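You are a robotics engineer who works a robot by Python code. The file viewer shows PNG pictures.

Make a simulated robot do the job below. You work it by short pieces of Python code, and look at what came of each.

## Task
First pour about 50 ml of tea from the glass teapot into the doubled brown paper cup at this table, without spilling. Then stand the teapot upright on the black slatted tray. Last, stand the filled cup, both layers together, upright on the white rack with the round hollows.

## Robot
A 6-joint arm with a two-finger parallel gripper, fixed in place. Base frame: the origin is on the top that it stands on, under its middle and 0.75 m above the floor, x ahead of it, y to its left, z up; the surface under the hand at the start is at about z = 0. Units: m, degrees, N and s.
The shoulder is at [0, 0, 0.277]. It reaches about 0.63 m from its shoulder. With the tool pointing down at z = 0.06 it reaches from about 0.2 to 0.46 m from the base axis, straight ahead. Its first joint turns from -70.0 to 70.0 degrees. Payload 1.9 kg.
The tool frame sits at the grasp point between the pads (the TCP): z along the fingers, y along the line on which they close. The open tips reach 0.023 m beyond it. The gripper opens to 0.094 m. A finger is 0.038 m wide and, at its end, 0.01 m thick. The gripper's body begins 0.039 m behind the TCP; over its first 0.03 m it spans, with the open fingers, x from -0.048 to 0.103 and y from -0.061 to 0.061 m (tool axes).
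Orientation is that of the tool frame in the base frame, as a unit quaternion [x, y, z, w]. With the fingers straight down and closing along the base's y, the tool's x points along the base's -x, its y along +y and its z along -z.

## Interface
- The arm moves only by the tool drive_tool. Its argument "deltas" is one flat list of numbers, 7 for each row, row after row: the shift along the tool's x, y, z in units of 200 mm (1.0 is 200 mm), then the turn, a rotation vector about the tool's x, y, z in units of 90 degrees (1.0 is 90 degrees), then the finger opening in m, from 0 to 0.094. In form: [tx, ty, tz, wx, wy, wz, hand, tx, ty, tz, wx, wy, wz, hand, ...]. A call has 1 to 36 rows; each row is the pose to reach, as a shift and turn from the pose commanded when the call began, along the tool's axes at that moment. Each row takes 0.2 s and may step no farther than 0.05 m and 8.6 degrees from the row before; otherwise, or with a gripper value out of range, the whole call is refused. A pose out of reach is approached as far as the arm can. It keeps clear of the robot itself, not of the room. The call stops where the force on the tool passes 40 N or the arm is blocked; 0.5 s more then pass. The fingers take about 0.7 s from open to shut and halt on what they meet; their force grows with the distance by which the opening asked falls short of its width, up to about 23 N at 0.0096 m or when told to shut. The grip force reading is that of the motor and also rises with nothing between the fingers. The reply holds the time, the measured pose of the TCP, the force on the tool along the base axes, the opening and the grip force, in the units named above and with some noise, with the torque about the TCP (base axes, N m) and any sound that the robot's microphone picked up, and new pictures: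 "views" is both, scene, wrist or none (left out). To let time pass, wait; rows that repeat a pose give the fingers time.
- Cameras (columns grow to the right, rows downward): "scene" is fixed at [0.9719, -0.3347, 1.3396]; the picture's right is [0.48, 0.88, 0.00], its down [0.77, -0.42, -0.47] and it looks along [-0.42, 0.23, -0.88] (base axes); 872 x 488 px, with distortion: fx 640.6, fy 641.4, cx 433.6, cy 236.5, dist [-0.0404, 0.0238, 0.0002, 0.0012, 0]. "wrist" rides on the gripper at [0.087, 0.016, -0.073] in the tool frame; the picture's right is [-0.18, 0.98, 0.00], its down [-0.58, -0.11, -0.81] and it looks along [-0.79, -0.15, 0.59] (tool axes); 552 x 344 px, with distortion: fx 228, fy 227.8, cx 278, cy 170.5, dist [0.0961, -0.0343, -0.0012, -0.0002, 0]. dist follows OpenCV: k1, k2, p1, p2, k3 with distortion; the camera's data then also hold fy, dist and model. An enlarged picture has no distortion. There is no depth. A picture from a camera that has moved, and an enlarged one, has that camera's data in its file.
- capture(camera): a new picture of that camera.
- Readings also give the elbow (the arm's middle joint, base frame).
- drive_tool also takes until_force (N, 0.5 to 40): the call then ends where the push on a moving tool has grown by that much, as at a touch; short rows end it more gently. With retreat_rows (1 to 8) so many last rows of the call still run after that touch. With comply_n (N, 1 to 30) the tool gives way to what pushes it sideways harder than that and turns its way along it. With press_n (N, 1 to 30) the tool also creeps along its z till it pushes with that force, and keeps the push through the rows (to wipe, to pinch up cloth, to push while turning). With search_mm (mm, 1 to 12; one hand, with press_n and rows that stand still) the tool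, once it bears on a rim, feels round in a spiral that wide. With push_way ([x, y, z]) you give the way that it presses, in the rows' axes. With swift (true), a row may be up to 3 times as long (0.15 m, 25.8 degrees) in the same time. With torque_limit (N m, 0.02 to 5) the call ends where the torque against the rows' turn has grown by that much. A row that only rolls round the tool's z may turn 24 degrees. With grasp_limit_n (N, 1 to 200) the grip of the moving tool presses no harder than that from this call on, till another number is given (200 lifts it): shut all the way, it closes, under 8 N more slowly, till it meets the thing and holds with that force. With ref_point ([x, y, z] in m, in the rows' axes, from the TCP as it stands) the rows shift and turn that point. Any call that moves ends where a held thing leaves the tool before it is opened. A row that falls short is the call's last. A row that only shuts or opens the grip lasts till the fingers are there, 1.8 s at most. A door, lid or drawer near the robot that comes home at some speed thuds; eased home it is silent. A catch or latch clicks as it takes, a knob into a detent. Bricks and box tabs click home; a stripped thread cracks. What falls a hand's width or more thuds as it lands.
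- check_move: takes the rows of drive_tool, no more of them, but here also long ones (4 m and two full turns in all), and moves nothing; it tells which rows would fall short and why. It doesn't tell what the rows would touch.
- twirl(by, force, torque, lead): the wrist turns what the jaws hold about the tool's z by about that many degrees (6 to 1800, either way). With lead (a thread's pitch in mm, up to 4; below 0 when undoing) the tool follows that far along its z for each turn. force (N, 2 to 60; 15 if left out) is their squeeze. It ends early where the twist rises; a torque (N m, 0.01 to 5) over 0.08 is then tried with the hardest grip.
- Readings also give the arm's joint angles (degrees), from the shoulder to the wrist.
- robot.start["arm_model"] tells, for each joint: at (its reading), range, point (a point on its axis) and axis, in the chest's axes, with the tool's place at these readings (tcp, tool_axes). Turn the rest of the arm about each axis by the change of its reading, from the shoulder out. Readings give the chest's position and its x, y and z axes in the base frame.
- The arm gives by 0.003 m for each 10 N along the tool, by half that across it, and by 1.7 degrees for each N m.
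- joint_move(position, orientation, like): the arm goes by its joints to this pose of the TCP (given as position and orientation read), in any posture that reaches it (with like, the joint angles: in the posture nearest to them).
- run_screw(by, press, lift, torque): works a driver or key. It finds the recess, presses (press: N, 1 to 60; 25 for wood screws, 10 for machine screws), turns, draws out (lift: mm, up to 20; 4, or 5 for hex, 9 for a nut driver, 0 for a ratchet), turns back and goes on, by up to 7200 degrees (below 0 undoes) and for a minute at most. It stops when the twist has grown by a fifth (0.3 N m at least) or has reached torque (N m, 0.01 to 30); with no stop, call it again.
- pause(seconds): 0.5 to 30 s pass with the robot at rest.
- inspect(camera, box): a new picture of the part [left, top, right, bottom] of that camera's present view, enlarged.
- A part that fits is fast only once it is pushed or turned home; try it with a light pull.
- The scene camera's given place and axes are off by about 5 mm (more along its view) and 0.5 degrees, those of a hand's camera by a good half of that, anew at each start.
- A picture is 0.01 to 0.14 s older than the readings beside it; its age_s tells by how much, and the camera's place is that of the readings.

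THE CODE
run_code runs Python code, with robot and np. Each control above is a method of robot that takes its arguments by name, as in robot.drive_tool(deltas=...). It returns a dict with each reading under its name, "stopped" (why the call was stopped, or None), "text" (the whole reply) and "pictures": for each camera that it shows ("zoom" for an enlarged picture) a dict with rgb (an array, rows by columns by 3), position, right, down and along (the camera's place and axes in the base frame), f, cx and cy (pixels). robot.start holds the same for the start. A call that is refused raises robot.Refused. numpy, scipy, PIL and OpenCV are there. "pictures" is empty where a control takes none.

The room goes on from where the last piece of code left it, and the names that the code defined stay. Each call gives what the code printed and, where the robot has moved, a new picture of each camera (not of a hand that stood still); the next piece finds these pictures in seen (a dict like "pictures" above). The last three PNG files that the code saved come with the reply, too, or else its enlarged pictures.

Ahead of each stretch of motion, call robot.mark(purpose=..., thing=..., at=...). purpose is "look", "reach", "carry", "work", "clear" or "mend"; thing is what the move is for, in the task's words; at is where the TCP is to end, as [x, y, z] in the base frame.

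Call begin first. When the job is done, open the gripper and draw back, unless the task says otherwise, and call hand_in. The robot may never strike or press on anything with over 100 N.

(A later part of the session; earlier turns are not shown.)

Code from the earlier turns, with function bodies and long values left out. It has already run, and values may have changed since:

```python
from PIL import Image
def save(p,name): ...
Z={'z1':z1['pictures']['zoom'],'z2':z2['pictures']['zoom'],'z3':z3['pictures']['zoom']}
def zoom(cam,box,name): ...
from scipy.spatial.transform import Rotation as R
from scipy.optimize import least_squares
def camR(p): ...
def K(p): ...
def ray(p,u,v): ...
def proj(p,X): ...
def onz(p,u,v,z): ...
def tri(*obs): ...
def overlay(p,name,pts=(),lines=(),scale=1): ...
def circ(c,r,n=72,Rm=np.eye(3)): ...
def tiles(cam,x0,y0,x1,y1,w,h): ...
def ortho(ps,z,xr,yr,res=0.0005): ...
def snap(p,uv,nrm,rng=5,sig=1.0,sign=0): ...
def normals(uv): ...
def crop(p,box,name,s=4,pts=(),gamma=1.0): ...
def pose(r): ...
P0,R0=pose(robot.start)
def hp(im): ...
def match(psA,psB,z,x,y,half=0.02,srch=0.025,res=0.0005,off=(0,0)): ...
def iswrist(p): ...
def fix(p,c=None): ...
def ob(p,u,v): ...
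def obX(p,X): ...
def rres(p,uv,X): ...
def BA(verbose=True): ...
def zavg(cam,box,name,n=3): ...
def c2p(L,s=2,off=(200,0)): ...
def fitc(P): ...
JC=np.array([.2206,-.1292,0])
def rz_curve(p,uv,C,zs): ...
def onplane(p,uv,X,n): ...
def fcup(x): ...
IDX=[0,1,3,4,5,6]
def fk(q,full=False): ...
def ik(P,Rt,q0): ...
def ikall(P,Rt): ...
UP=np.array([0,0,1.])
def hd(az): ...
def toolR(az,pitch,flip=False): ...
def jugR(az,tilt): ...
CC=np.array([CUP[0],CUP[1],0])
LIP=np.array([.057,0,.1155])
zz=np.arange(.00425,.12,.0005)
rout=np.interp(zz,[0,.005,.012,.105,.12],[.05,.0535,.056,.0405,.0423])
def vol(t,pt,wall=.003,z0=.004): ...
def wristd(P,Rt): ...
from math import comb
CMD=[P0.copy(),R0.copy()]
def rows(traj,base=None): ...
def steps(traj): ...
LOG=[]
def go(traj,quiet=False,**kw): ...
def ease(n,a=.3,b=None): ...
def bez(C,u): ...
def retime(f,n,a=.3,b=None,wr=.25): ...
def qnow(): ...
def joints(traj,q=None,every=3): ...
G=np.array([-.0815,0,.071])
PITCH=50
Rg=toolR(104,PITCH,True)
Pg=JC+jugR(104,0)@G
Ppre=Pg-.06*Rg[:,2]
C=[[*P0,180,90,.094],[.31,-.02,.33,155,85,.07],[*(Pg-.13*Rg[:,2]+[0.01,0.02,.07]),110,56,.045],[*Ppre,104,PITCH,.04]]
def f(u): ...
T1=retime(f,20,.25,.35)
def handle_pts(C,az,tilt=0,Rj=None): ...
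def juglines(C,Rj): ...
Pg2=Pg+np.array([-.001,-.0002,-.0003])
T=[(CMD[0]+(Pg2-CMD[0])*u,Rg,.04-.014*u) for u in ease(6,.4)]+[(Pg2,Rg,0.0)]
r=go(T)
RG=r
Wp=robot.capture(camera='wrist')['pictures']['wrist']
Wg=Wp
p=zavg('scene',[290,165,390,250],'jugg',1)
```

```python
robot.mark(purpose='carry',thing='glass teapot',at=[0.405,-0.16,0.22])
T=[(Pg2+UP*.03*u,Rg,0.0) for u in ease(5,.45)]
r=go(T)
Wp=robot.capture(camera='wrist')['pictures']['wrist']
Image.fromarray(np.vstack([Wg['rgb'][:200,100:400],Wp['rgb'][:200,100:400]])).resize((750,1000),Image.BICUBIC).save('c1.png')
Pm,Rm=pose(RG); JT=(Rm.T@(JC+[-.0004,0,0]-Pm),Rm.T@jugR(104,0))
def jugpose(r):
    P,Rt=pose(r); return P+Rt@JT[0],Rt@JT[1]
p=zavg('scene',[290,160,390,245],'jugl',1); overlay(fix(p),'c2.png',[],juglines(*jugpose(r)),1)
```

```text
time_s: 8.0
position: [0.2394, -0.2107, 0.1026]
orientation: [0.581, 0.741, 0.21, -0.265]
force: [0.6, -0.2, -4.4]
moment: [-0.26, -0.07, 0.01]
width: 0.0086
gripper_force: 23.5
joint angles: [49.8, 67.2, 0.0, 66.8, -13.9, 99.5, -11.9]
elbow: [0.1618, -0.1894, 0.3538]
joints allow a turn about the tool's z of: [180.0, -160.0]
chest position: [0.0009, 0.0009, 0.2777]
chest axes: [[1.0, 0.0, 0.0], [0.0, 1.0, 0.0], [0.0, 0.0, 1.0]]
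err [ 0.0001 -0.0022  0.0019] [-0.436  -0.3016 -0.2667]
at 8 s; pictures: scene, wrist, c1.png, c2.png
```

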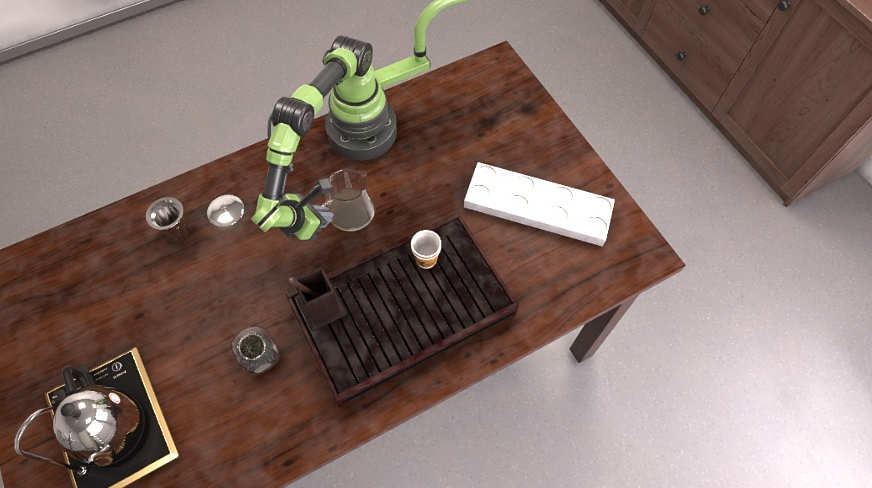

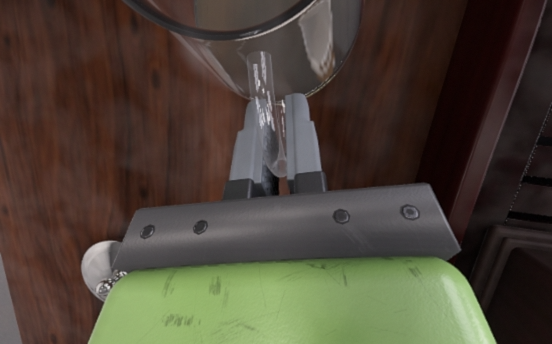

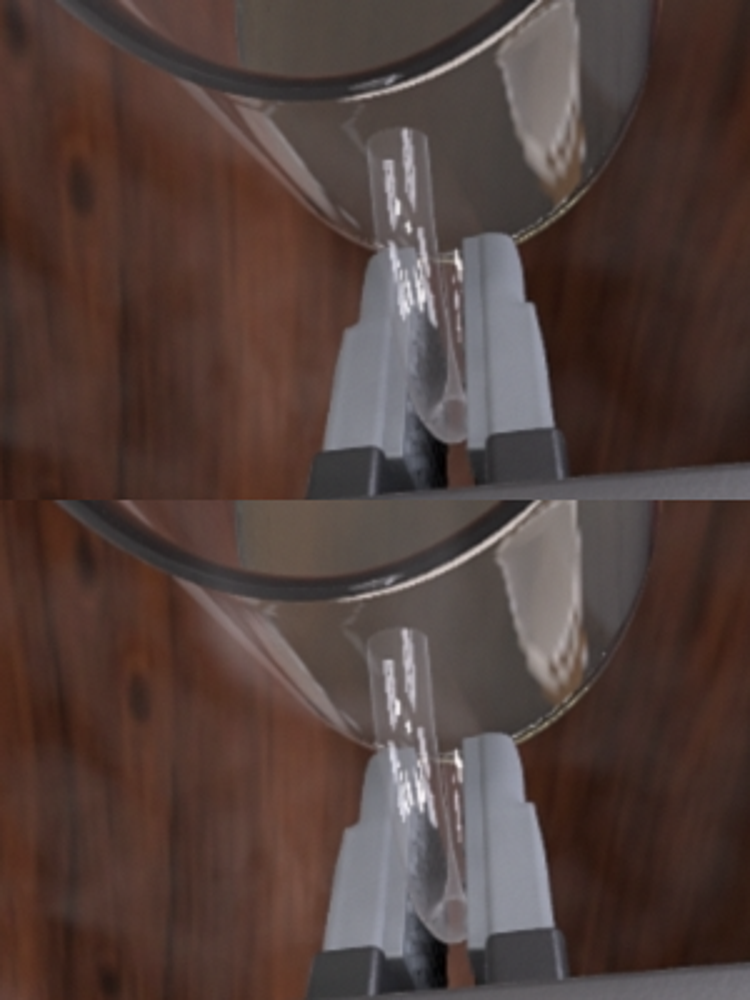

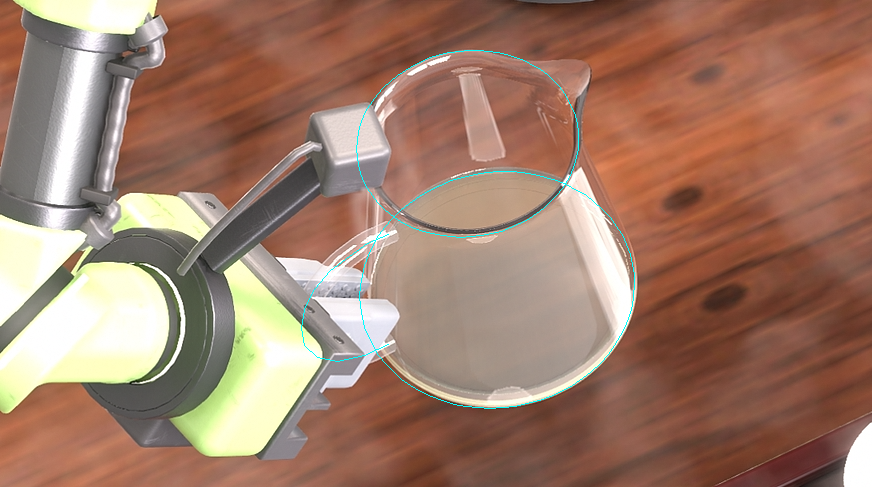

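```python
def tool_from_jug(C,Rj):
    Rt=Rj@JT[1].T; return C-Rt@JT[0],Rt
JP=np.vstack([circ([0,0,z],np.interp(z,[0,.005,.012,.105,.12],[.051,.054,.056,.041,.0425]),36) for z in np.linspace(0,.12,25)]+[np.linspace([.044,0,.088],[.058,0,.115],8),handle_pts(np.zeros(3),0)])
def boxpts(a,b,n=7): return np.array(np.meshgrid(*[np.linspace(x,y,n) for x,y in zip(a,b)])).reshape(3,-1).T
GP=np.vstack([boxpts([-.05,-.065,-.10],[.105,.065,-.039]),boxpts([-.05,-.07,-.22],[.05,.07,-.10])])
def dbox(P,a,b): return np.linalg.norm(np.maximum(np.maximum(np.array(a)-P,P-np.array(b)),0),axis=1).min()
def dcyl(P,c,r,z0,z1): return np.hypot(np.maximum(np.linalg.norm(P[:,:2]-c[:2],axis=1)-r,0),np.maximum(np.maximum(z0-P[:,2],P[:,2]-z1),0)).min()
def clear(traj,every=1,jug=True):
    for i,(p,r,w) in enumerate(traj):
        if i%every and i<len(traj)-1: continue
        C,Rj=p+r@JT[0],r@JT[1]; P=np.vstack([C+JP@Rj.T,p+GP@r.T])
        print(i,'lip',(C+Rj@LIP).round(3),'tilt %.0f'%np.degrees(np.arccos(min(1,Rj[2,2]))),'tray %.3f cup %.3f holder %.3f stick %.3f'%(dbox(P,[.352,-.347,0],[.62,.083,.06]),dcyl(P,CC,.033,.05,.13),dbox(P,[.37,-.335,0],[.462,-.247,.175]),dbox(P,[.38,-.35,0],[.45,-.28,.24])))
AZ=80
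def pourpose(t,back=.008,z=.147,corr=np.zeros(3)):
    Rj=jugR(AZ,t); return (*tool_from_jug(CC+UP*z-back*hd(AZ)+corr-Rj@LIP,Rj),0.0)
C0=CMD[0]+CMD[1]@JT[0]; e0=R.from_matrix(CMD[1]@JT[1]).as_euler('ZYX',degrees=True); print(C0,e0)
pe=pourpose(50,z=.152); C1=pe[0]+pe[1]@JT[0]
C=[[*C0,*e0],[*(C0+[0,0,.09]),102,0,0],[*(C1+[-.06,-.015,.015]),86,30,0],[*C1,AZ,50,0]]
def f(u):
    c=bez(C,np.array([u]))[0]; return (*tool_from_jug(c[:3],R.from_euler('ZYX',c[3:],degrees=True).as_matrix()),0.0)
T2=retime(f,22,.3,.4); print(steps(T2)); clear(T2,2); q=joints(T2); joints([pourpose(t) for t in range(55,91,5)],q,1); clear([pourpose(t) for t in range(55,91,5)])
```

```text
[ 0.2199 -0.1288  0.0288] [104.1759  -0.1866  -0.0052]
(np.float64(0.0191833919552005), np.float64(4.522513725680143))
0 lip [ 0.206 -0.074  0.145] tilt 0 tray 0.052 cup 0.132 holder 0.032 stick 0.033
2 lip [ 0.207 -0.074  0.155] tilt 0 tray 0.061 cup 0.132 holder 0.035 stick 0.034
4 lip [ 0.216 -0.073  0.18 ] tilt 2 tray 0.070 cup 0.126 holder 0.039 stick 0.039
6 lip [ 0.239 -0.07   0.201] tilt 8 tray 0.062 cup 0.111 holder 0.037 stick 0.037
8 lip [ 0.27  -0.067  0.208] tilt 15 tray 0.054 cup 0.093 holder 0.045 stick 0.028
10 lip [ 0.305 -0.063  0.205] tilt 23 tray 0.047 cup 0.075 holder 0.057 stick 0.016
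12 lip [ 0.342 -0.059  0.194] tilt 31 tray 0.040 cup 0.058 holder 0.041 stick 0.030
14 lip [ 0.376 -0.055  0.179] tilt 39 tray 0.034 cup 0.040 holder 0.036 stick 0.047
16 lip [ 0.402 -0.051  0.164] tilt 45 tray 0.028 cup 0.025 holder 0.039 stick 0.060
18 lip [ 0.416 -0.047  0.155] tilt 49 tray 0.024 cup 0.016 holder 0.043 stick 0.069
20 lip [ 0.42  -0.046  0.152] tilt 50 tray 0.022 cup 0.013 holder 0.044 stick 0.071
21 lip [ 0.42  -0.046  0.152] tilt 50 tray 0.022 cup 0.013 holder 0.044 stick 0.071
0 [ 0.239 -0.208  0.101] [ 50.  68.  67. -14. 100. -12.] 0.0
3 [ 0.241 -0.209  0.125] [ 50.  63.  69. -15. 102. -11.] 0.0
6 [ 0.26  -0.212  0.176] [ 48.  54.  70. -14. 102.  -4.] 0.0
9 [ 0.294 -0.21   0.211] [ 42.  48.  68. -14.  96.  12.] 0.0
12 [ 0.334 -0.2    0.229] [ 34.  46.  64. -19.  89.  31.] 0.0
15 [ 0.373 -0.183  0.234] [ 25.  49.  56. -29.  89.  47.] 0.0
18 [ 0.394 -0.169  0.231] [ 20.  53.  49. -37.  92.  55.] 0.0
21 [ 0.398 -0.167  0.23 ] [ 19.  54.  48. -38.  92.  56.] 0.0
0 [ 0.399 -0.159  0.236] [ 16.  53.  49. -43.  92.  60.] 0.0
1 [ 0.4   -0.151  0.246] [ 13.  52.  49. -49.  94.  63.] 0.0
2 [ 0.402 -0.142  0.254] [ 10.  52.  49. -55.  97.  66.] 0.0
3 [ 0.404 -0.133  0.263] [  7.  52.  48. -61. 100.  67.] 0.0
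4 [ 0.406 -0.123  0.27 ] [  4.  52.  47. -68. 104.  68.] 0.0
5 [ 0.407 -0.112  0.276] [  1.  54.  45. -75. 109.  68.] 0.0
6 [ 0.409 -0.1    0.281] [ -2.  56.  42. -82. 114.  67.] 0.0
7 [ 0.411 -0.089  0.286] [ -5.  58.  39. -89. 120.  65.] 0.0
0 lip [ 0.42  -0.046  0.147] tilt 55 tray 0.026 cup 0.012 holder 0.045 stick 0.078
1 lip [ 0.42  -0.046  0.147] tilt 60 tray 0.034 cup 0.015 holder 0.048 stick 0.081
2 lip [ 0.42  -0.046  0.147] tilt 65 tray 0.043 cup 0.016 holder 0.053 stick 0.084
3 lip [ 0.42  -0.046  0.147] tilt 70 tray 0.052 cup 0.016 holder 0.059 stick 0.088
4 lip [ 0.42  -0.046  0.147] tilt 75 tray 0.061 cup 0.016 holder 0.065 stick 0.094
5 lip [ 0.42  -0.046  0.147] tilt 80 tray 0.070 cup 0.016 holder 0.071 stick 0.100
6 lip [ 0.42  -0.046  0.147] tilt 85 tray 0.079 cup 0.016 holder 0.075 stick 0.106
7 lip [ 0.42  -0.046  0.147] tilt 90 tray 0.086 cup 0.016 holder 0.079 stick 0.111
at 8 s; pictures: none, as the robot has not moved
```

```python
C=[[*C0,*e0],[*(C0+[0,0.005,.09]),98,0,0],[*(C1+[-.06,.005,.015]),79,30,0],[*C1,AZ,50,0]]
T2=retime(f,20,.3,.4); print(steps(T2)); clear(T2,2)
robot.mark(purpose='carry',thing='glass teapot',at=T2[-1][0].tolist())
r=go(T2)
def look(name='pour',n=1):
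    r=LOG[-1]; C,Rj=jugpose(r); L=C+Rj@LIP
    print('lip',L,'euler',R.from_matrix(Rj).as_euler('ZYX',degrees=True))
    p=zavg('scene',[350,200,460,300],name,n); overlay(fix(p),'c1.png',[L,[L[0],L[1],.129]],juglines(C,Rj),1)
    p=zavg('scene',[400,222,452,276],name+'c',n); crop(p,(150,0,680,487),'c2.png',2,gamma=1.5)
look('p50')
```

```text
(np.float64(0.020241410064419235), np.float64(4.905209570481919))
0 lip [ 0.206 -0.074  0.145] tilt 0 tray 0.052 cup 0.132 holder 0.032 stick 0.033
2 lip [ 0.208 -0.073  0.158] tilt 0 tray 0.064 cup 0.131 holder 0.037 stick 0.036
4 lip [ 0.221 -0.068  0.185] tilt 3 tray 0.069 cup 0.122 holder 0.048 stick 0.046
6 lip [ 0.252 -0.062  0.204] tilt 10 tray 0.059 cup 0.102 holder 0.043 stick 0.043
8 lip [ 0.289 -0.056  0.207] tilt 18 tray 0.051 cup 0.080 holder 0.055 stick 0.032
10 lip [ 0.329 -0.052  0.201] tilt 27 tray 0.043 cup 0.060 holder 0.058 stick 0.025
12 lip [ 0.368 -0.049  0.186] tilt 36 tray 0.036 cup 0.041 holder 0.045 stick 0.043
14 lip [ 0.399 -0.048  0.169] tilt 44 tray 0.030 cup 0.025 holder 0.043 stick 0.059
16 lip [ 0.415 -0.047  0.156] tilt 48 tray 0.024 cup 0.016 holder 0.044 stick 0.068
18 lip [ 0.42  -0.046  0.152] tilt 50 tray 0.022 cup 0.013 holder 0.044 stick 0.071
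19 lip [ 0.42  -0.046  0.152] tilt 50 tray 0.022 cup 0.013 holder 0.044 stick 0.071
time_s: 12.4
position: [0.3975, -0.1663, 0.2306]
orientation: [0.765, 0.638, -0.066, 0.06]
force: [-0.3, -0.6, -3.5]
moment: [-0.1, 0.0, -0.02]
width: 0.0086
gripper_force: 23.1
joint angles: [18.8, 53.3, 0.0, 47.9, -37.8, 92.3, 56.1]
elbow: [0.2066, -0.0732, 0.4127]
joints allow a turn about the tool's z of: [110.0, -220.0]
chest position: [0.0009, 0.0009, 0.2777]
chest axes: [[1.0, 0.0, 0.0], [0.0, 1.0, 0.0], [0.0, 0.0, 1.0]]
err [-0.0003  0.0002  0.0001] [-0.091  -0.2911 -0.1894]
lip [ 0.4202 -0.0461  0.1521] euler [79.4496 50.0376 -0.4711]
at 12 s; pictures: scene, wrist, c1.png, c2.png
```

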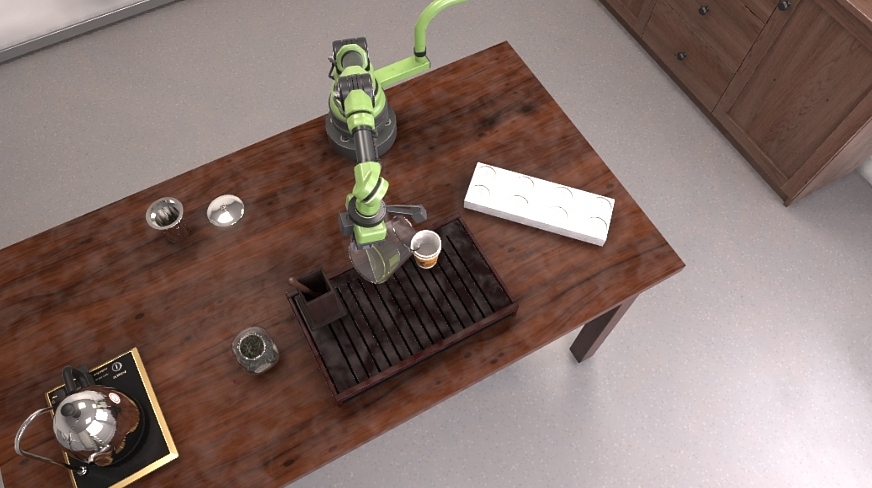

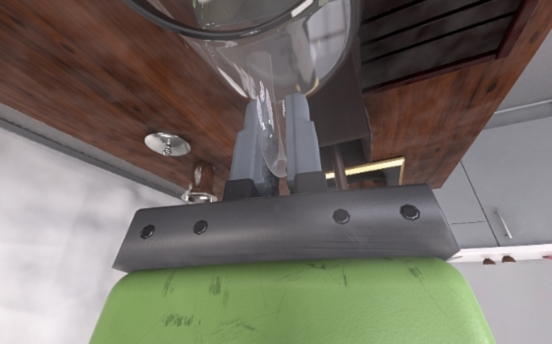

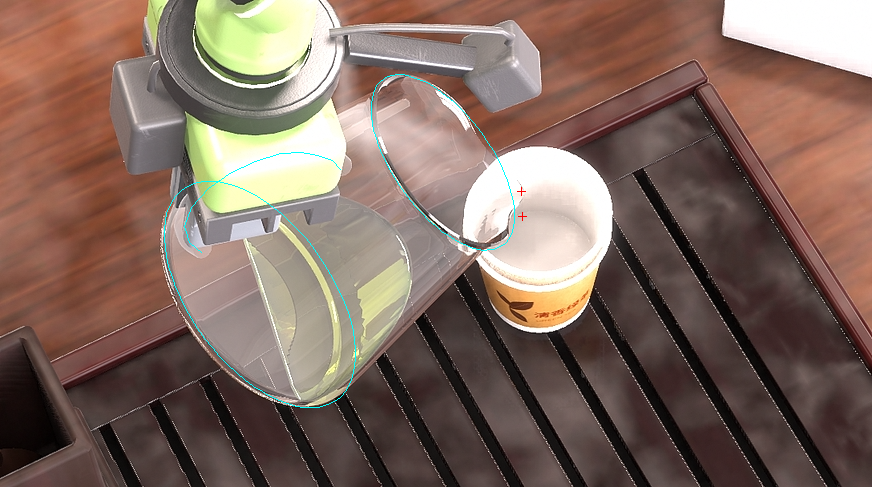

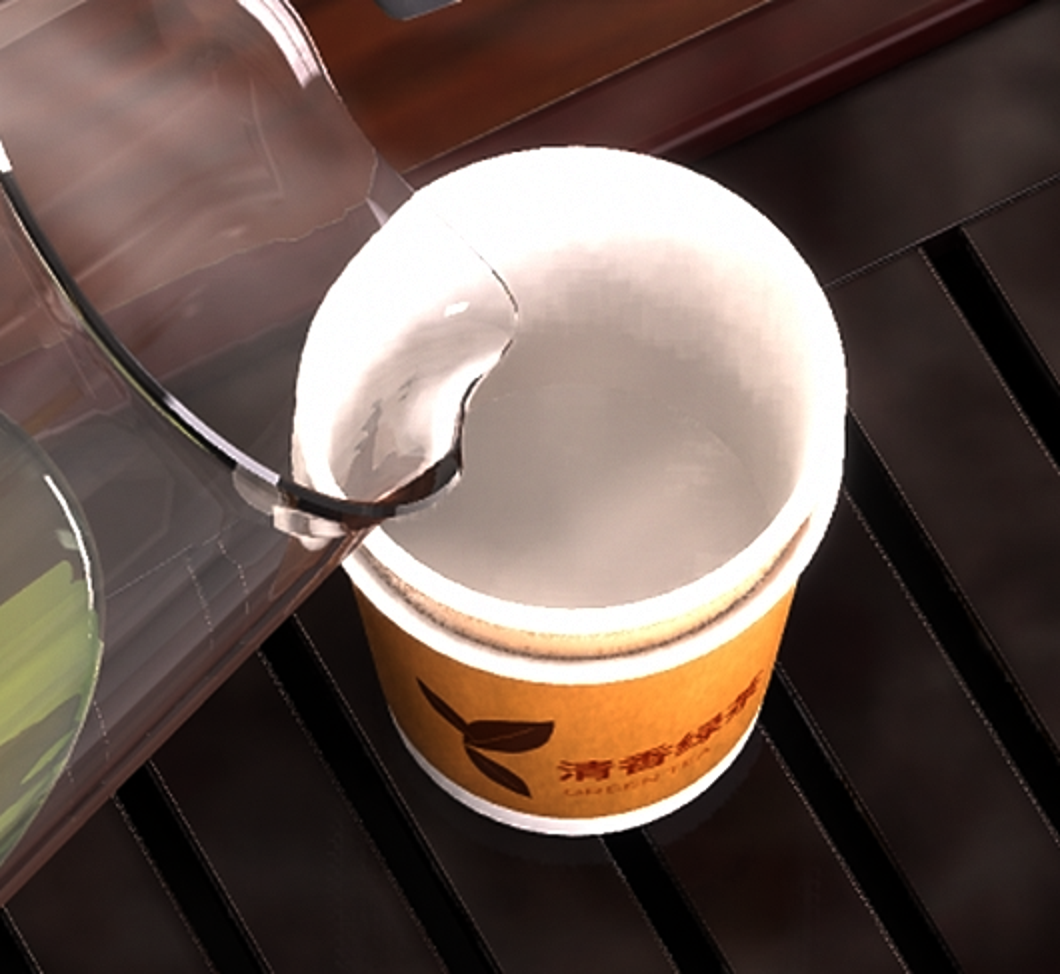

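```python
p=zavg('scene',[345,225,425,290],'j50',2); crop(p,(130,0,680,487),'c1.png',2)
print(robot.capture(camera='scene')['text'])
```

```text
taken
at 12 s; pictures: c1.png
```

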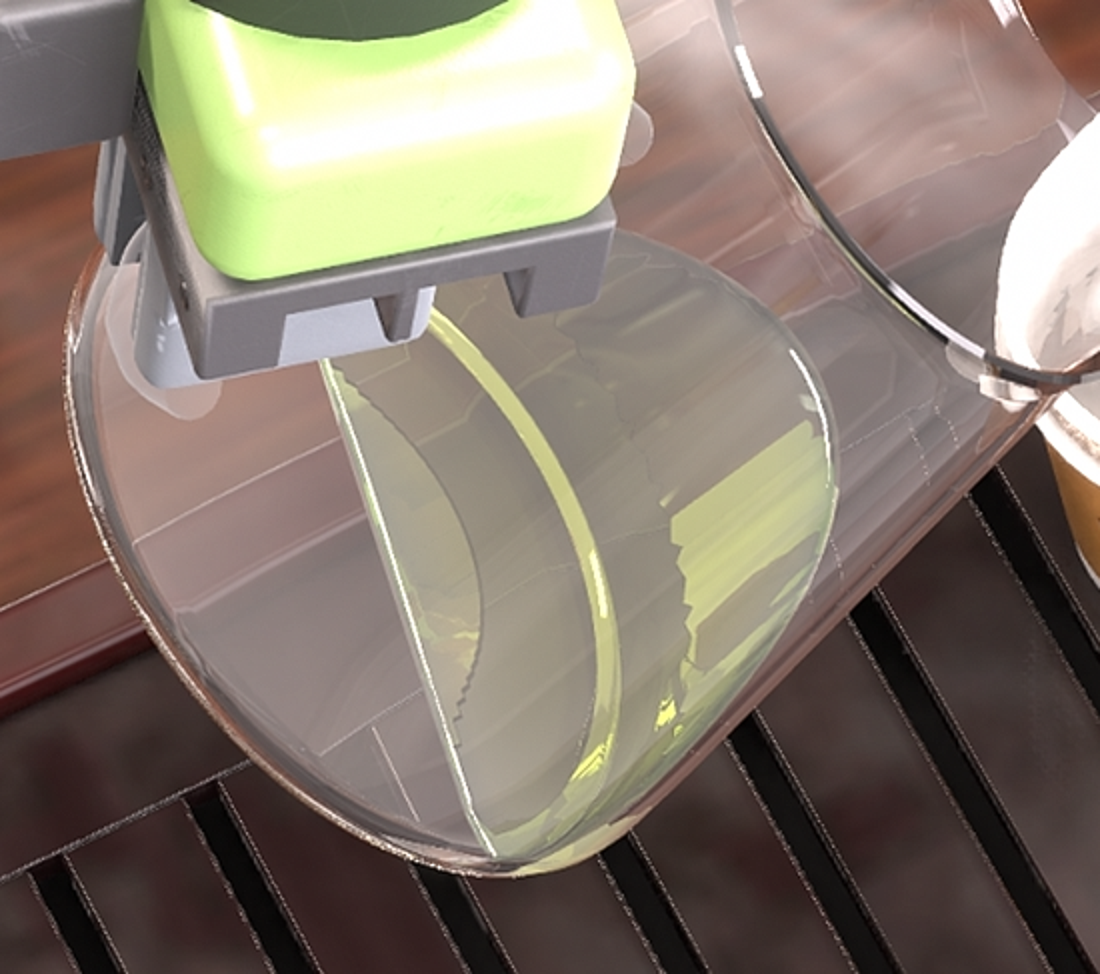

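```python
C50,R50=jugpose(LOG[-1]); P50=fix(Z['j50'])
back=c2p([(322,362),(380,545),(440,720),(490,855)],2,(130,0))
front=c2p([(620,229),(700,259),(770,308),(815,370),(838,450),(833,525),(800,610),(740,695),(660,775),(590,830)],2,(130,0))
for z in (.128,.130,.132,.134,.136):
    B=np.array([R50.T@(onz(P50,*q,z)-C50) for q in back]); F=np.array([R50.T@(onz(P50,*q,z)-C50) for q in front])
    print(z,'floor',B[:,2],'\n   z',F[:,2],'\n   y',F[:,1],'\n   wall',np.interp(F[:,2],zz,rout)-np.hypot(F[:,0],F[:,1]))
    for w in (.003,.005): print('    vol',w,vol(50,(B[1,0],B[1,2]),w,B[:,2].mean()),(np.pi*(rout-w)**2*(zz<.0255)*(zz>B[:,2].mean())).sum()*500)
```

```text
0.128 floor [0.0097 0.0097 0.01   0.0107] 
   z [0.0448 0.052  0.0575 0.0599 0.0594 0.0563 0.05   0.041  0.0303 0.0215] 
   y [ 0.0345  0.0264  0.0159  0.0045 -0.0085 -0.0194 -0.0305 -0.0404 -0.0485 -0.0535] 
   wall [0.0055 0.0055 0.0057 0.006  0.0058 0.0052 0.0042 0.003  0.0014 0.    ]
    vol 0.003 97.32474266947624 131.5605351604904
    vol 0.005 86.76814784570749 121.63186817803275
0.13 floor [0.0109 0.0108 0.0112 0.0119] 
   z [0.046  0.0532 0.0586 0.061  0.0605 0.0574 0.0511 0.0421 0.0314 0.0227] 
   y [ 0.0335  0.0254  0.0149  0.0035 -0.0094 -0.0204 -0.0314 -0.0413 -0.0494 -0.0544] 
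   wall [ 0.0072  0.0072  0.0074  0.0076  0.007   0.006   0.0046  0.0029  0.0009 -0.0008]
    vol 0.003 104.11714691536588 122.91327232976668
    vol 0.005 93.06889343728211 113.63132463499805
0.132 floor [0.0121 0.012  0.0124 0.0131] 
   z [0.0471 0.0543 0.0597 0.0621 0.0616 0.0585 0.0522 0.0433 0.0326 0.0238] 
   y [ 0.0324  0.0243  0.0138  0.0025 -0.0104 -0.0213 -0.0324 -0.0422 -0.0503 -0.0553] 
   wall [ 0.0088  0.009   0.0092  0.0091  0.0082  0.0068  0.0049  0.0027  0.0003 -0.0017]
    vol 0.003 108.65260116575816 109.74244727858729
    vol 0.005 97.27796073589715 101.43817069759831
0.134 floor [0.0133 0.0132 0.0136 0.0143] 
   z [0.0483 0.0554 0.0608 0.0632 0.0628 0.0596 0.0534 0.0444 0.0338 0.025 ] 
   y [ 0.0314  0.0233  0.0128  0.0015 -0.0114 -0.0223 -0.0333 -0.0431 -0.0513 -0.0562] 
   wall [ 0.0105  0.0107  0.0109  0.0107  0.0094  0.0075  0.0051  0.0025 -0.0004 -0.0026]
    vol 0.003 115.64379666793666 100.97312226425048
    vol 0.005 103.76967798016858 93.32020256010576
0.136 floor [0.0145 0.0144 0.0148 0.0155] 
   z [0.0494 0.0565 0.062  0.0644 0.0639 0.0607 0.0545 0.0456 0.0349 0.0262] 
   y [ 0.0303  0.0223  0.0118  0.0006 -0.0124 -0.0232 -0.0343 -0.044  -0.0522 -0.0571] 
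   wall [ 0.0121  0.0125  0.0126  0.0122  0.0104  0.0082  0.0053  0.0022 -0.0011 -0.0035]
    vol 0.003 120.32600491563458 87.92265458400416
    vol 0.005 108.11926054914693 81.24284320430888
at 12 s; pictures: none, as the robot has not moved
```

```python
def ffit(x):
    z,w,z0,dy=x; C=C50+R50[:,1]*dy
    B=np.array([R50.T@(onz(P50,*q,z)-C) for q in back]); F=np.array([R50.T@(onz(P50,*q,z)-C) for q in front])
    return np.r_[B[:,2]-z0,np.interp(F[:,2],zz,rout)-np.hypot(F[:,0],F[:,1])-w,dy*.3]
s=least_squares(ffit,[.125,.003,.008,0]); print(s.x,s.fun)
for z,w,z0 in (s.x[:3],(.127,.005,.0095)):
    pt=R50.T@(np.array([C50[0],C50[1],z])-C50); V=vol(50,(pt[0],pt[2]),w,z0); print('V',V)
    for t in range(62,93,3): print(t,[round(V-vol(t,pt,w,z0)) for pt in((.057,.1155),(.050,.1155),(.0423-w,.12),(.0405-w,.105))])
```

```text
[0.1211 0.0009 0.0059 0.0021] [-0.0003 -0.0004  0.      0.0007  0.0003 -0.0003 -0.0004 -0.0001  0.0001  0.0002  0.0003  0.0004  0.     -0.0005  0.0006]
V 87.25161026380137
62 [-81, -131, -223, -169]
65 [-48, -96, -183, -139]
68 [-19, -63, -145, -109]
71 [7, -34, -109, -82]
74 [30, -7, -76, -56]
77 [50, 18, -45, -32]
80 [66, 39, -16, -10]
83 [77, 57, 11, 11]
86 [85, 72, 35, 31]
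89 [87, 82, 56, 48]
92 [87, 87, 73, 63]
V 83.69997091695397
62 [-37, -78, -186, -139]
65 [-10, -49, -152, -112]
68 [13, -22, -119, -87]
71 [33, 2, -88, -64]
74 [50, 23, -59, -42]
77 [64, 42, -32, -21]
80 [74, 57, -7, -1]
83 [81, 70, 17, 17]
86 [84, 79, 38, 34]
89 [84, 83, 56, 49]
92 [84, 84, 71, 62]
at 12 s; pictures: none, as the robot has not moved
```

```python
robot.mark(purpose='work',thing='pour tea from the glass teapot into the paper cup',at=pourpose(80)[0].tolist())
T=[pourpose(50+18*u,z=.152-.008*u,back=.008-.002*u) for u in ease(11,.25,.5)]
r=go(T); TILT=68
look('p68')
```

```text
time_s: 14.6
position: [0.4029, -0.1351, 0.2568]
orientation: [0.746, 0.621, -0.183, 0.156]
force: [0.4, -0.4, -4.6]
moment: [0.01, 0.02, 0.01]
width: 0.0086
gripper_force: 22.9
joint angles: [7.9, 51.2, 0.0, 50.0, -57.8, 97.1, 67.9]
elbow: [0.2137, -0.0293, 0.4196]
joints allow a turn about the tool's z of: [100.0, -240.0]
chest position: [0.0009, 0.0009, 0.2777]
chest axes: [[1.0, 0.0, 0.0], [0.0, 1.0, 0.0], [0.0, 0.0, 1.0]]
err [-0.0005 -0.0003  0.0004] [ 0.3269 -0.2132 -0.3001]
lip [ 0.4205 -0.0439  0.1449] euler [79.3292 67.6401 -0.4003]
at 15 s; pictures: scene, wrist, c1.png, c2.png
```

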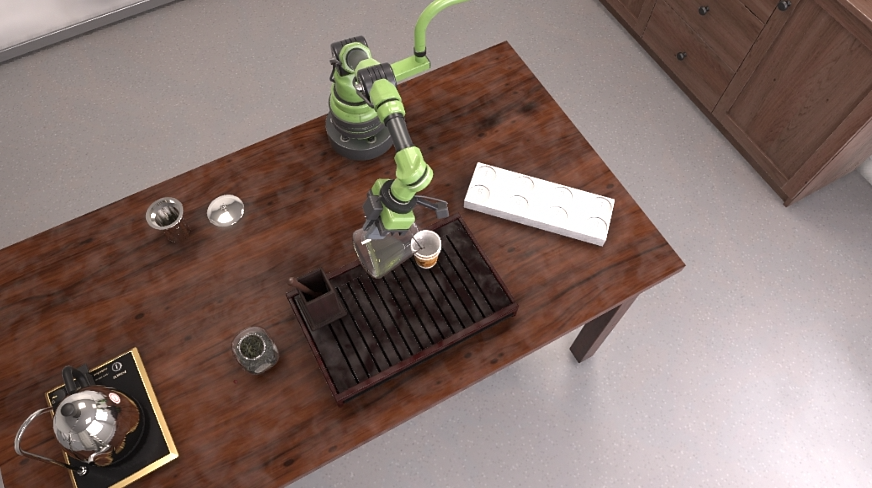

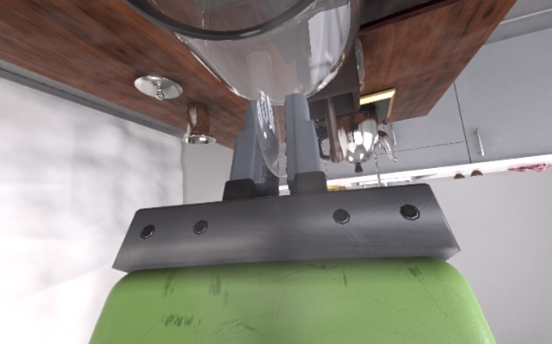

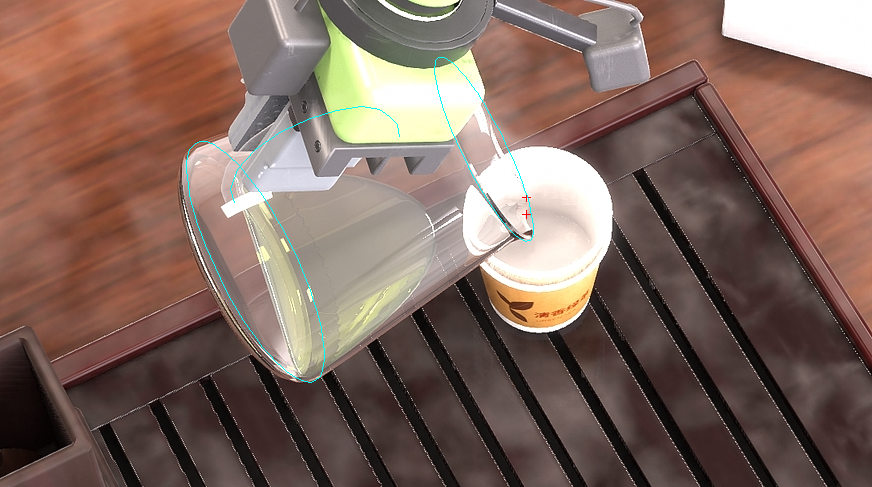

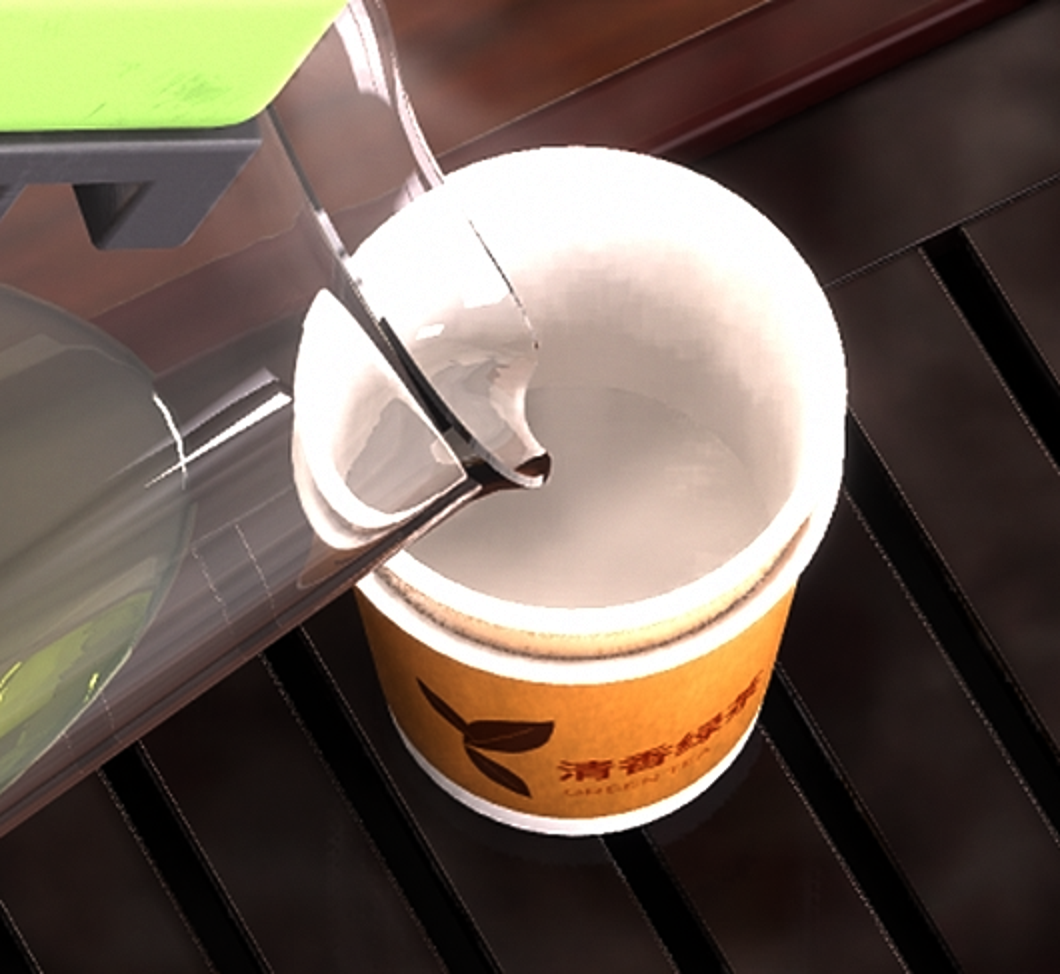

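```python
def tilt_to(t,n,a=.3,b=.4,**kw):
    global TILT
    T=[pourpose(TILT+(t-TILT)*u,z=.144,back=.006) for u in ease(n,a,b)]
    r=go(T,**kw); TILT=t; return r
r=tilt_to(74.5,7); look('p74')
```

```text
time_s: 16.2
position: [0.4052, -0.1214, 0.2661]
orientation: [0.733, 0.612, -0.226, 0.193]
force: [0.0, 0.4, -3.4]
moment: [0.03, 0.0, -0.03]
width: 0.0086
gripper_force: 22.9
joint angles: [3.7, 52.1, 0.0, 48.0, -66.6, 102.6, 69.3]
elbow: [0.2198, -0.0157, 0.4155]
joints allow a turn about the tool's z of: [100.0, -240.0]
chest position: [0.0009, 0.0009, 0.2777]
chest axes: [[1.0, 0.0, 0.0], [0.0, 1.0, 0.0], [0.0, 0.0, 1.0]]
err [-0.0005  0.0003 -0.    ] [ 0.0769 -0.2102 -0.1168]
lip [ 0.4202 -0.0438  0.1441] euler [79.1904 74.3864 -0.7191]
at 17 s; pictures: scene, wrist, c1.png, c2.png
```

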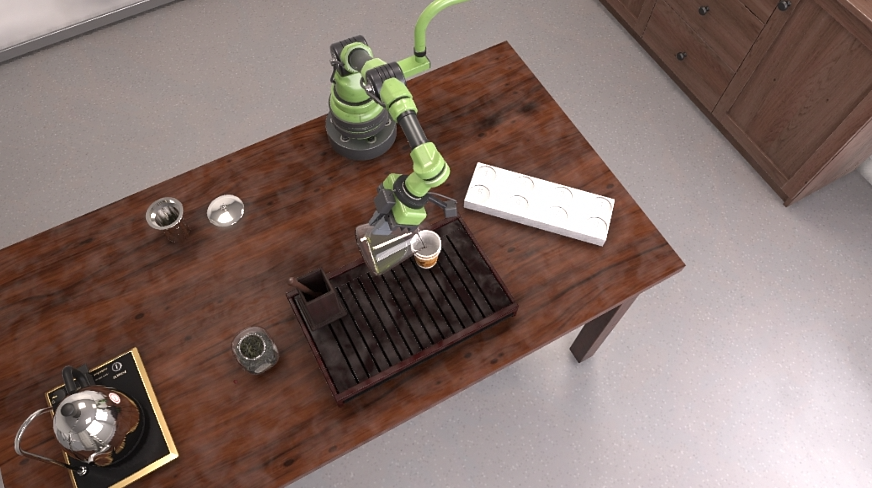

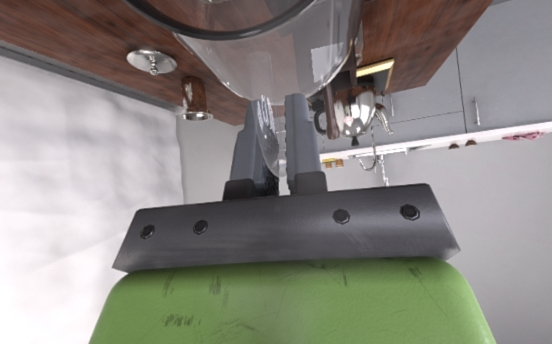

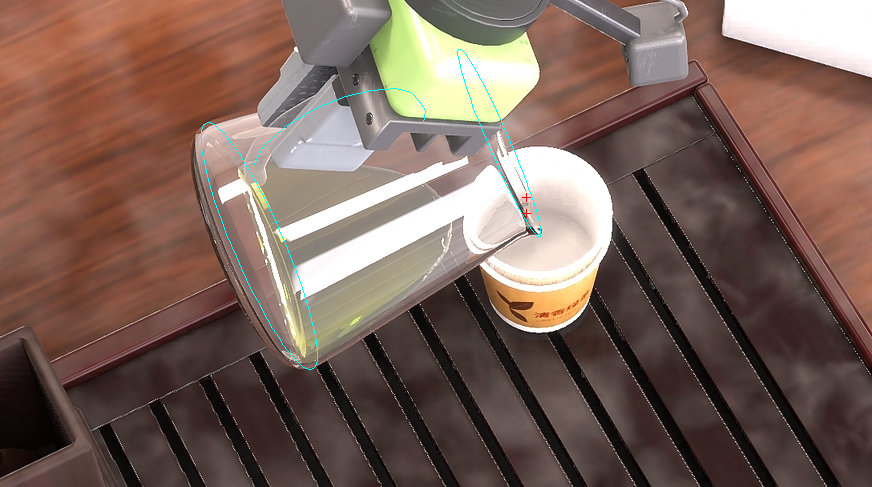

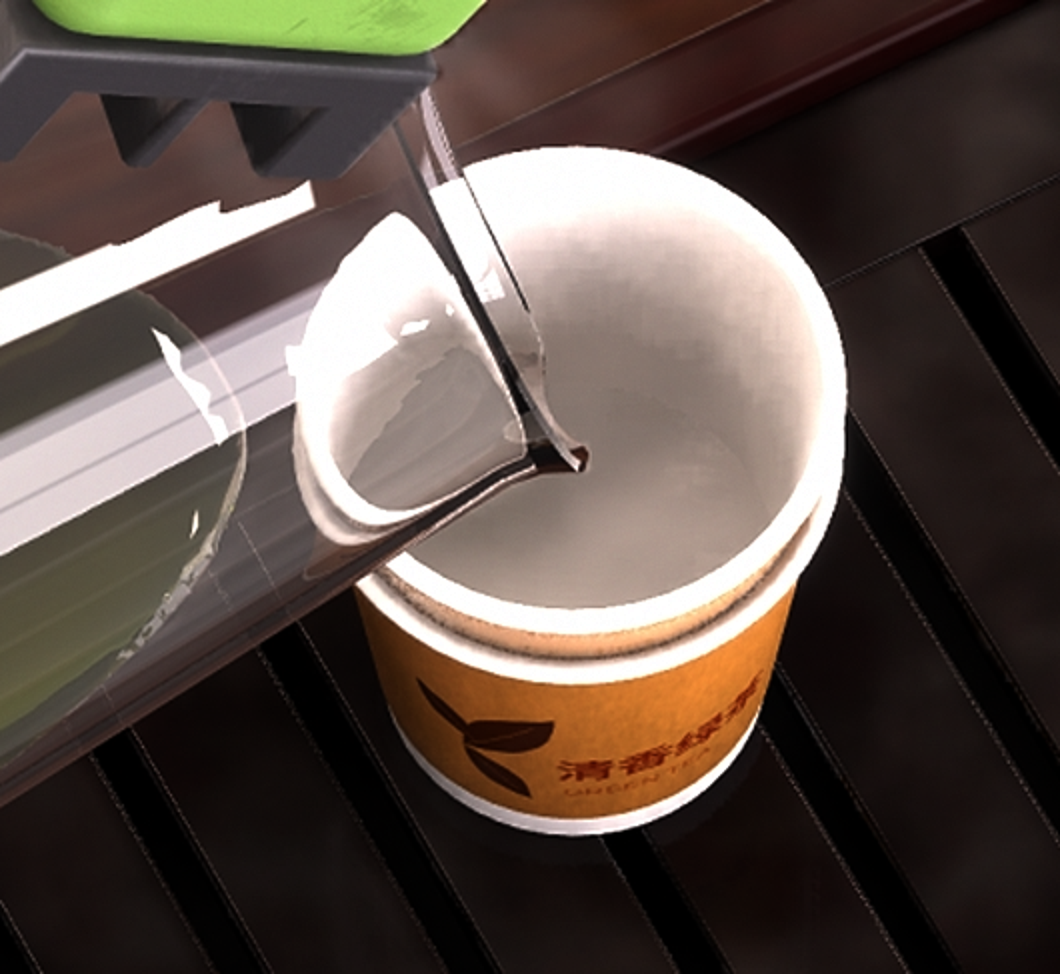

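```python
r=tilt_to(81,7); look('p81')
```

```text
time_s: 18.5
position: [0.4068, -0.1067, 0.2752]
orientation: [0.719, 0.599, -0.268, 0.227]
force: [-0.6, 0.7, -2.9]
moment: [0.02, 0.01, -0.03]
width: 0.0086
gripper_force: 23.0
joint angles: [-0.2, 54.2, 0.0, 44.7, -75.6, 109.3, 68.7]
elbow: [0.2222, 0.0011, 0.4084]
joints allow a turn about the tool's z of: [100.0, -240.0]
chest position: [0.0009, 0.0009, 0.2777]
chest axes: [[1.0, 0.0, 0.0], [0.0, 1.0, 0.0], [0.0, 0.0, 1.0]]
err [-0.0014  0.0009  0.0009] [ 0.0206 -0.1403 -0.2569]
lip [ 0.4193 -0.0433  0.145 ] euler [78.8981 80.9541 -0.8556]
at 19 s; pictures: scene, wrist, c1.png, c2.png
```

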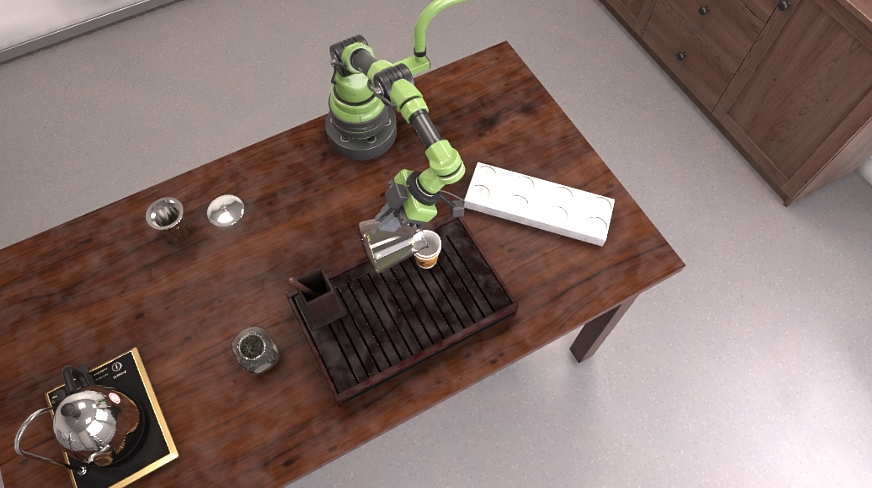

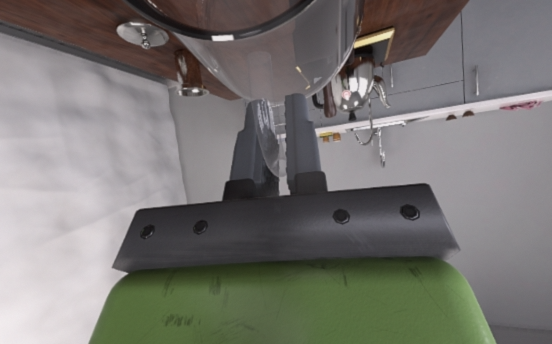

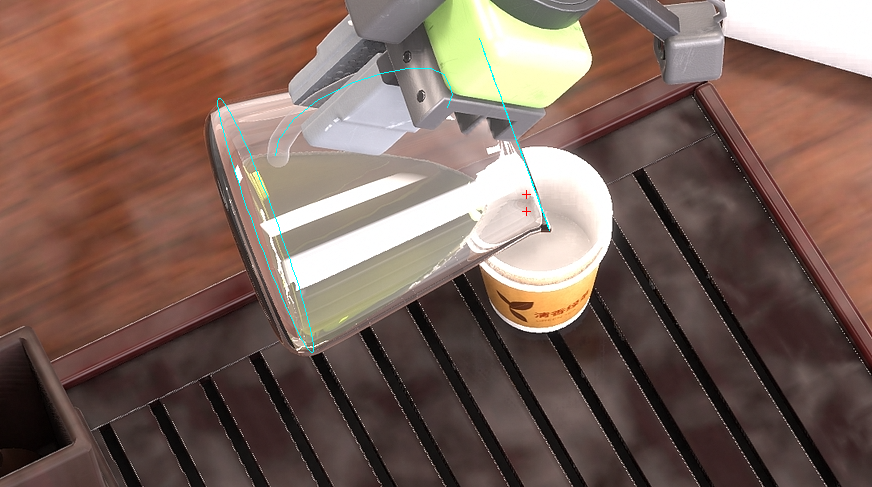

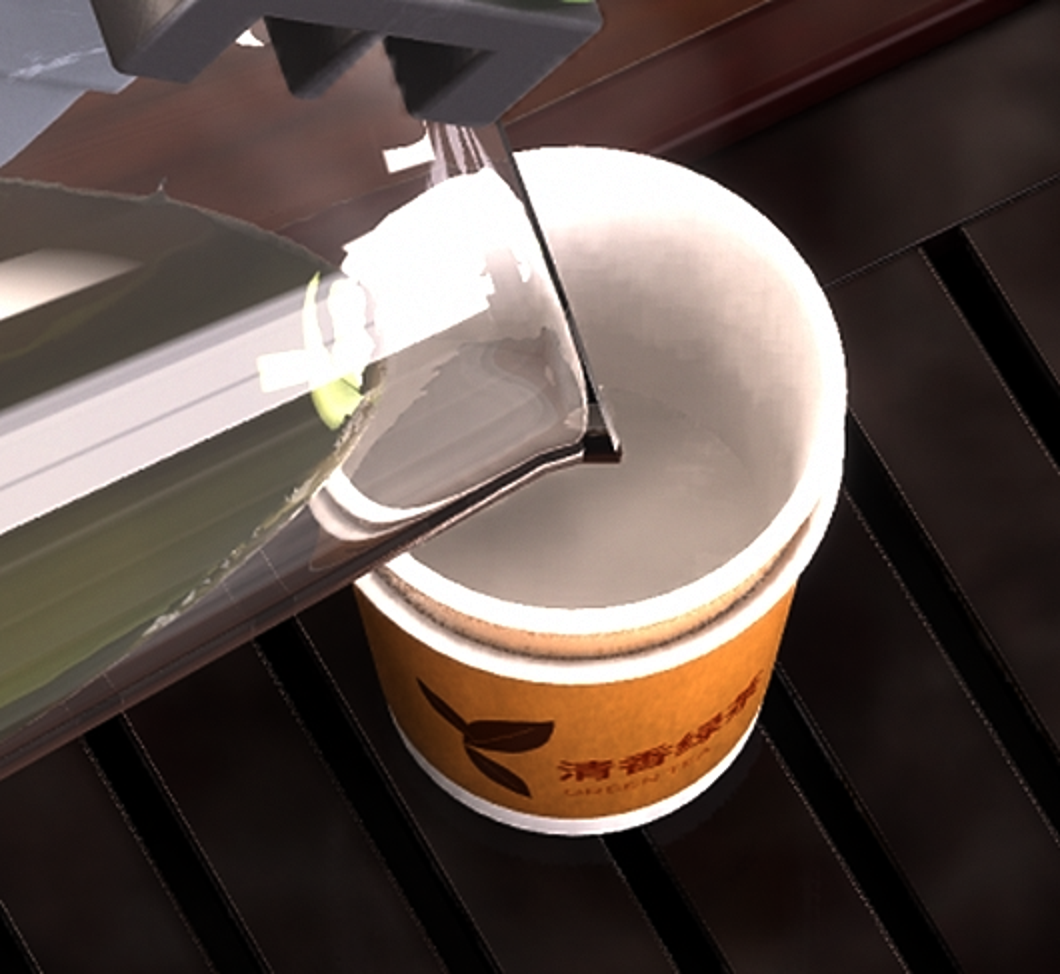

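```python
r=tilt_to(87,9); look('p87')
```

```text
time_s: 21.0
position: [0.4095, -0.0942, 0.2806]
orientation: [0.704, 0.587, -0.304, 0.26]
force: [-1.1, 0.1, -3.6]
moment: [0.01, -0.03, -0.01]
width: 0.0086
gripper_force: 22.8
joint angles: [-3.6, 56.4, 0.0, 41.8, -83.9, 115.3, 67.5]
elbow: [0.2296, 0.015, 0.4]
joints allow a turn about the tool's z of: [100.0, -240.0]
chest position: [0.0009, 0.0009, 0.2777]
chest axes: [[1.0, 0.0, 0.0], [0.0, 1.0, 0.0], [0.0, 0.0, 1.0]]
err [-0.0011 -0.0004  0.0003] [-0.0268 -0.3514 -0.1133]
lip [ 0.4199 -0.0447  0.1443] euler [73.3011 86.9449 -6.5948]
at 21 s; pictures: scene, wrist, c1.png, c2.png
```

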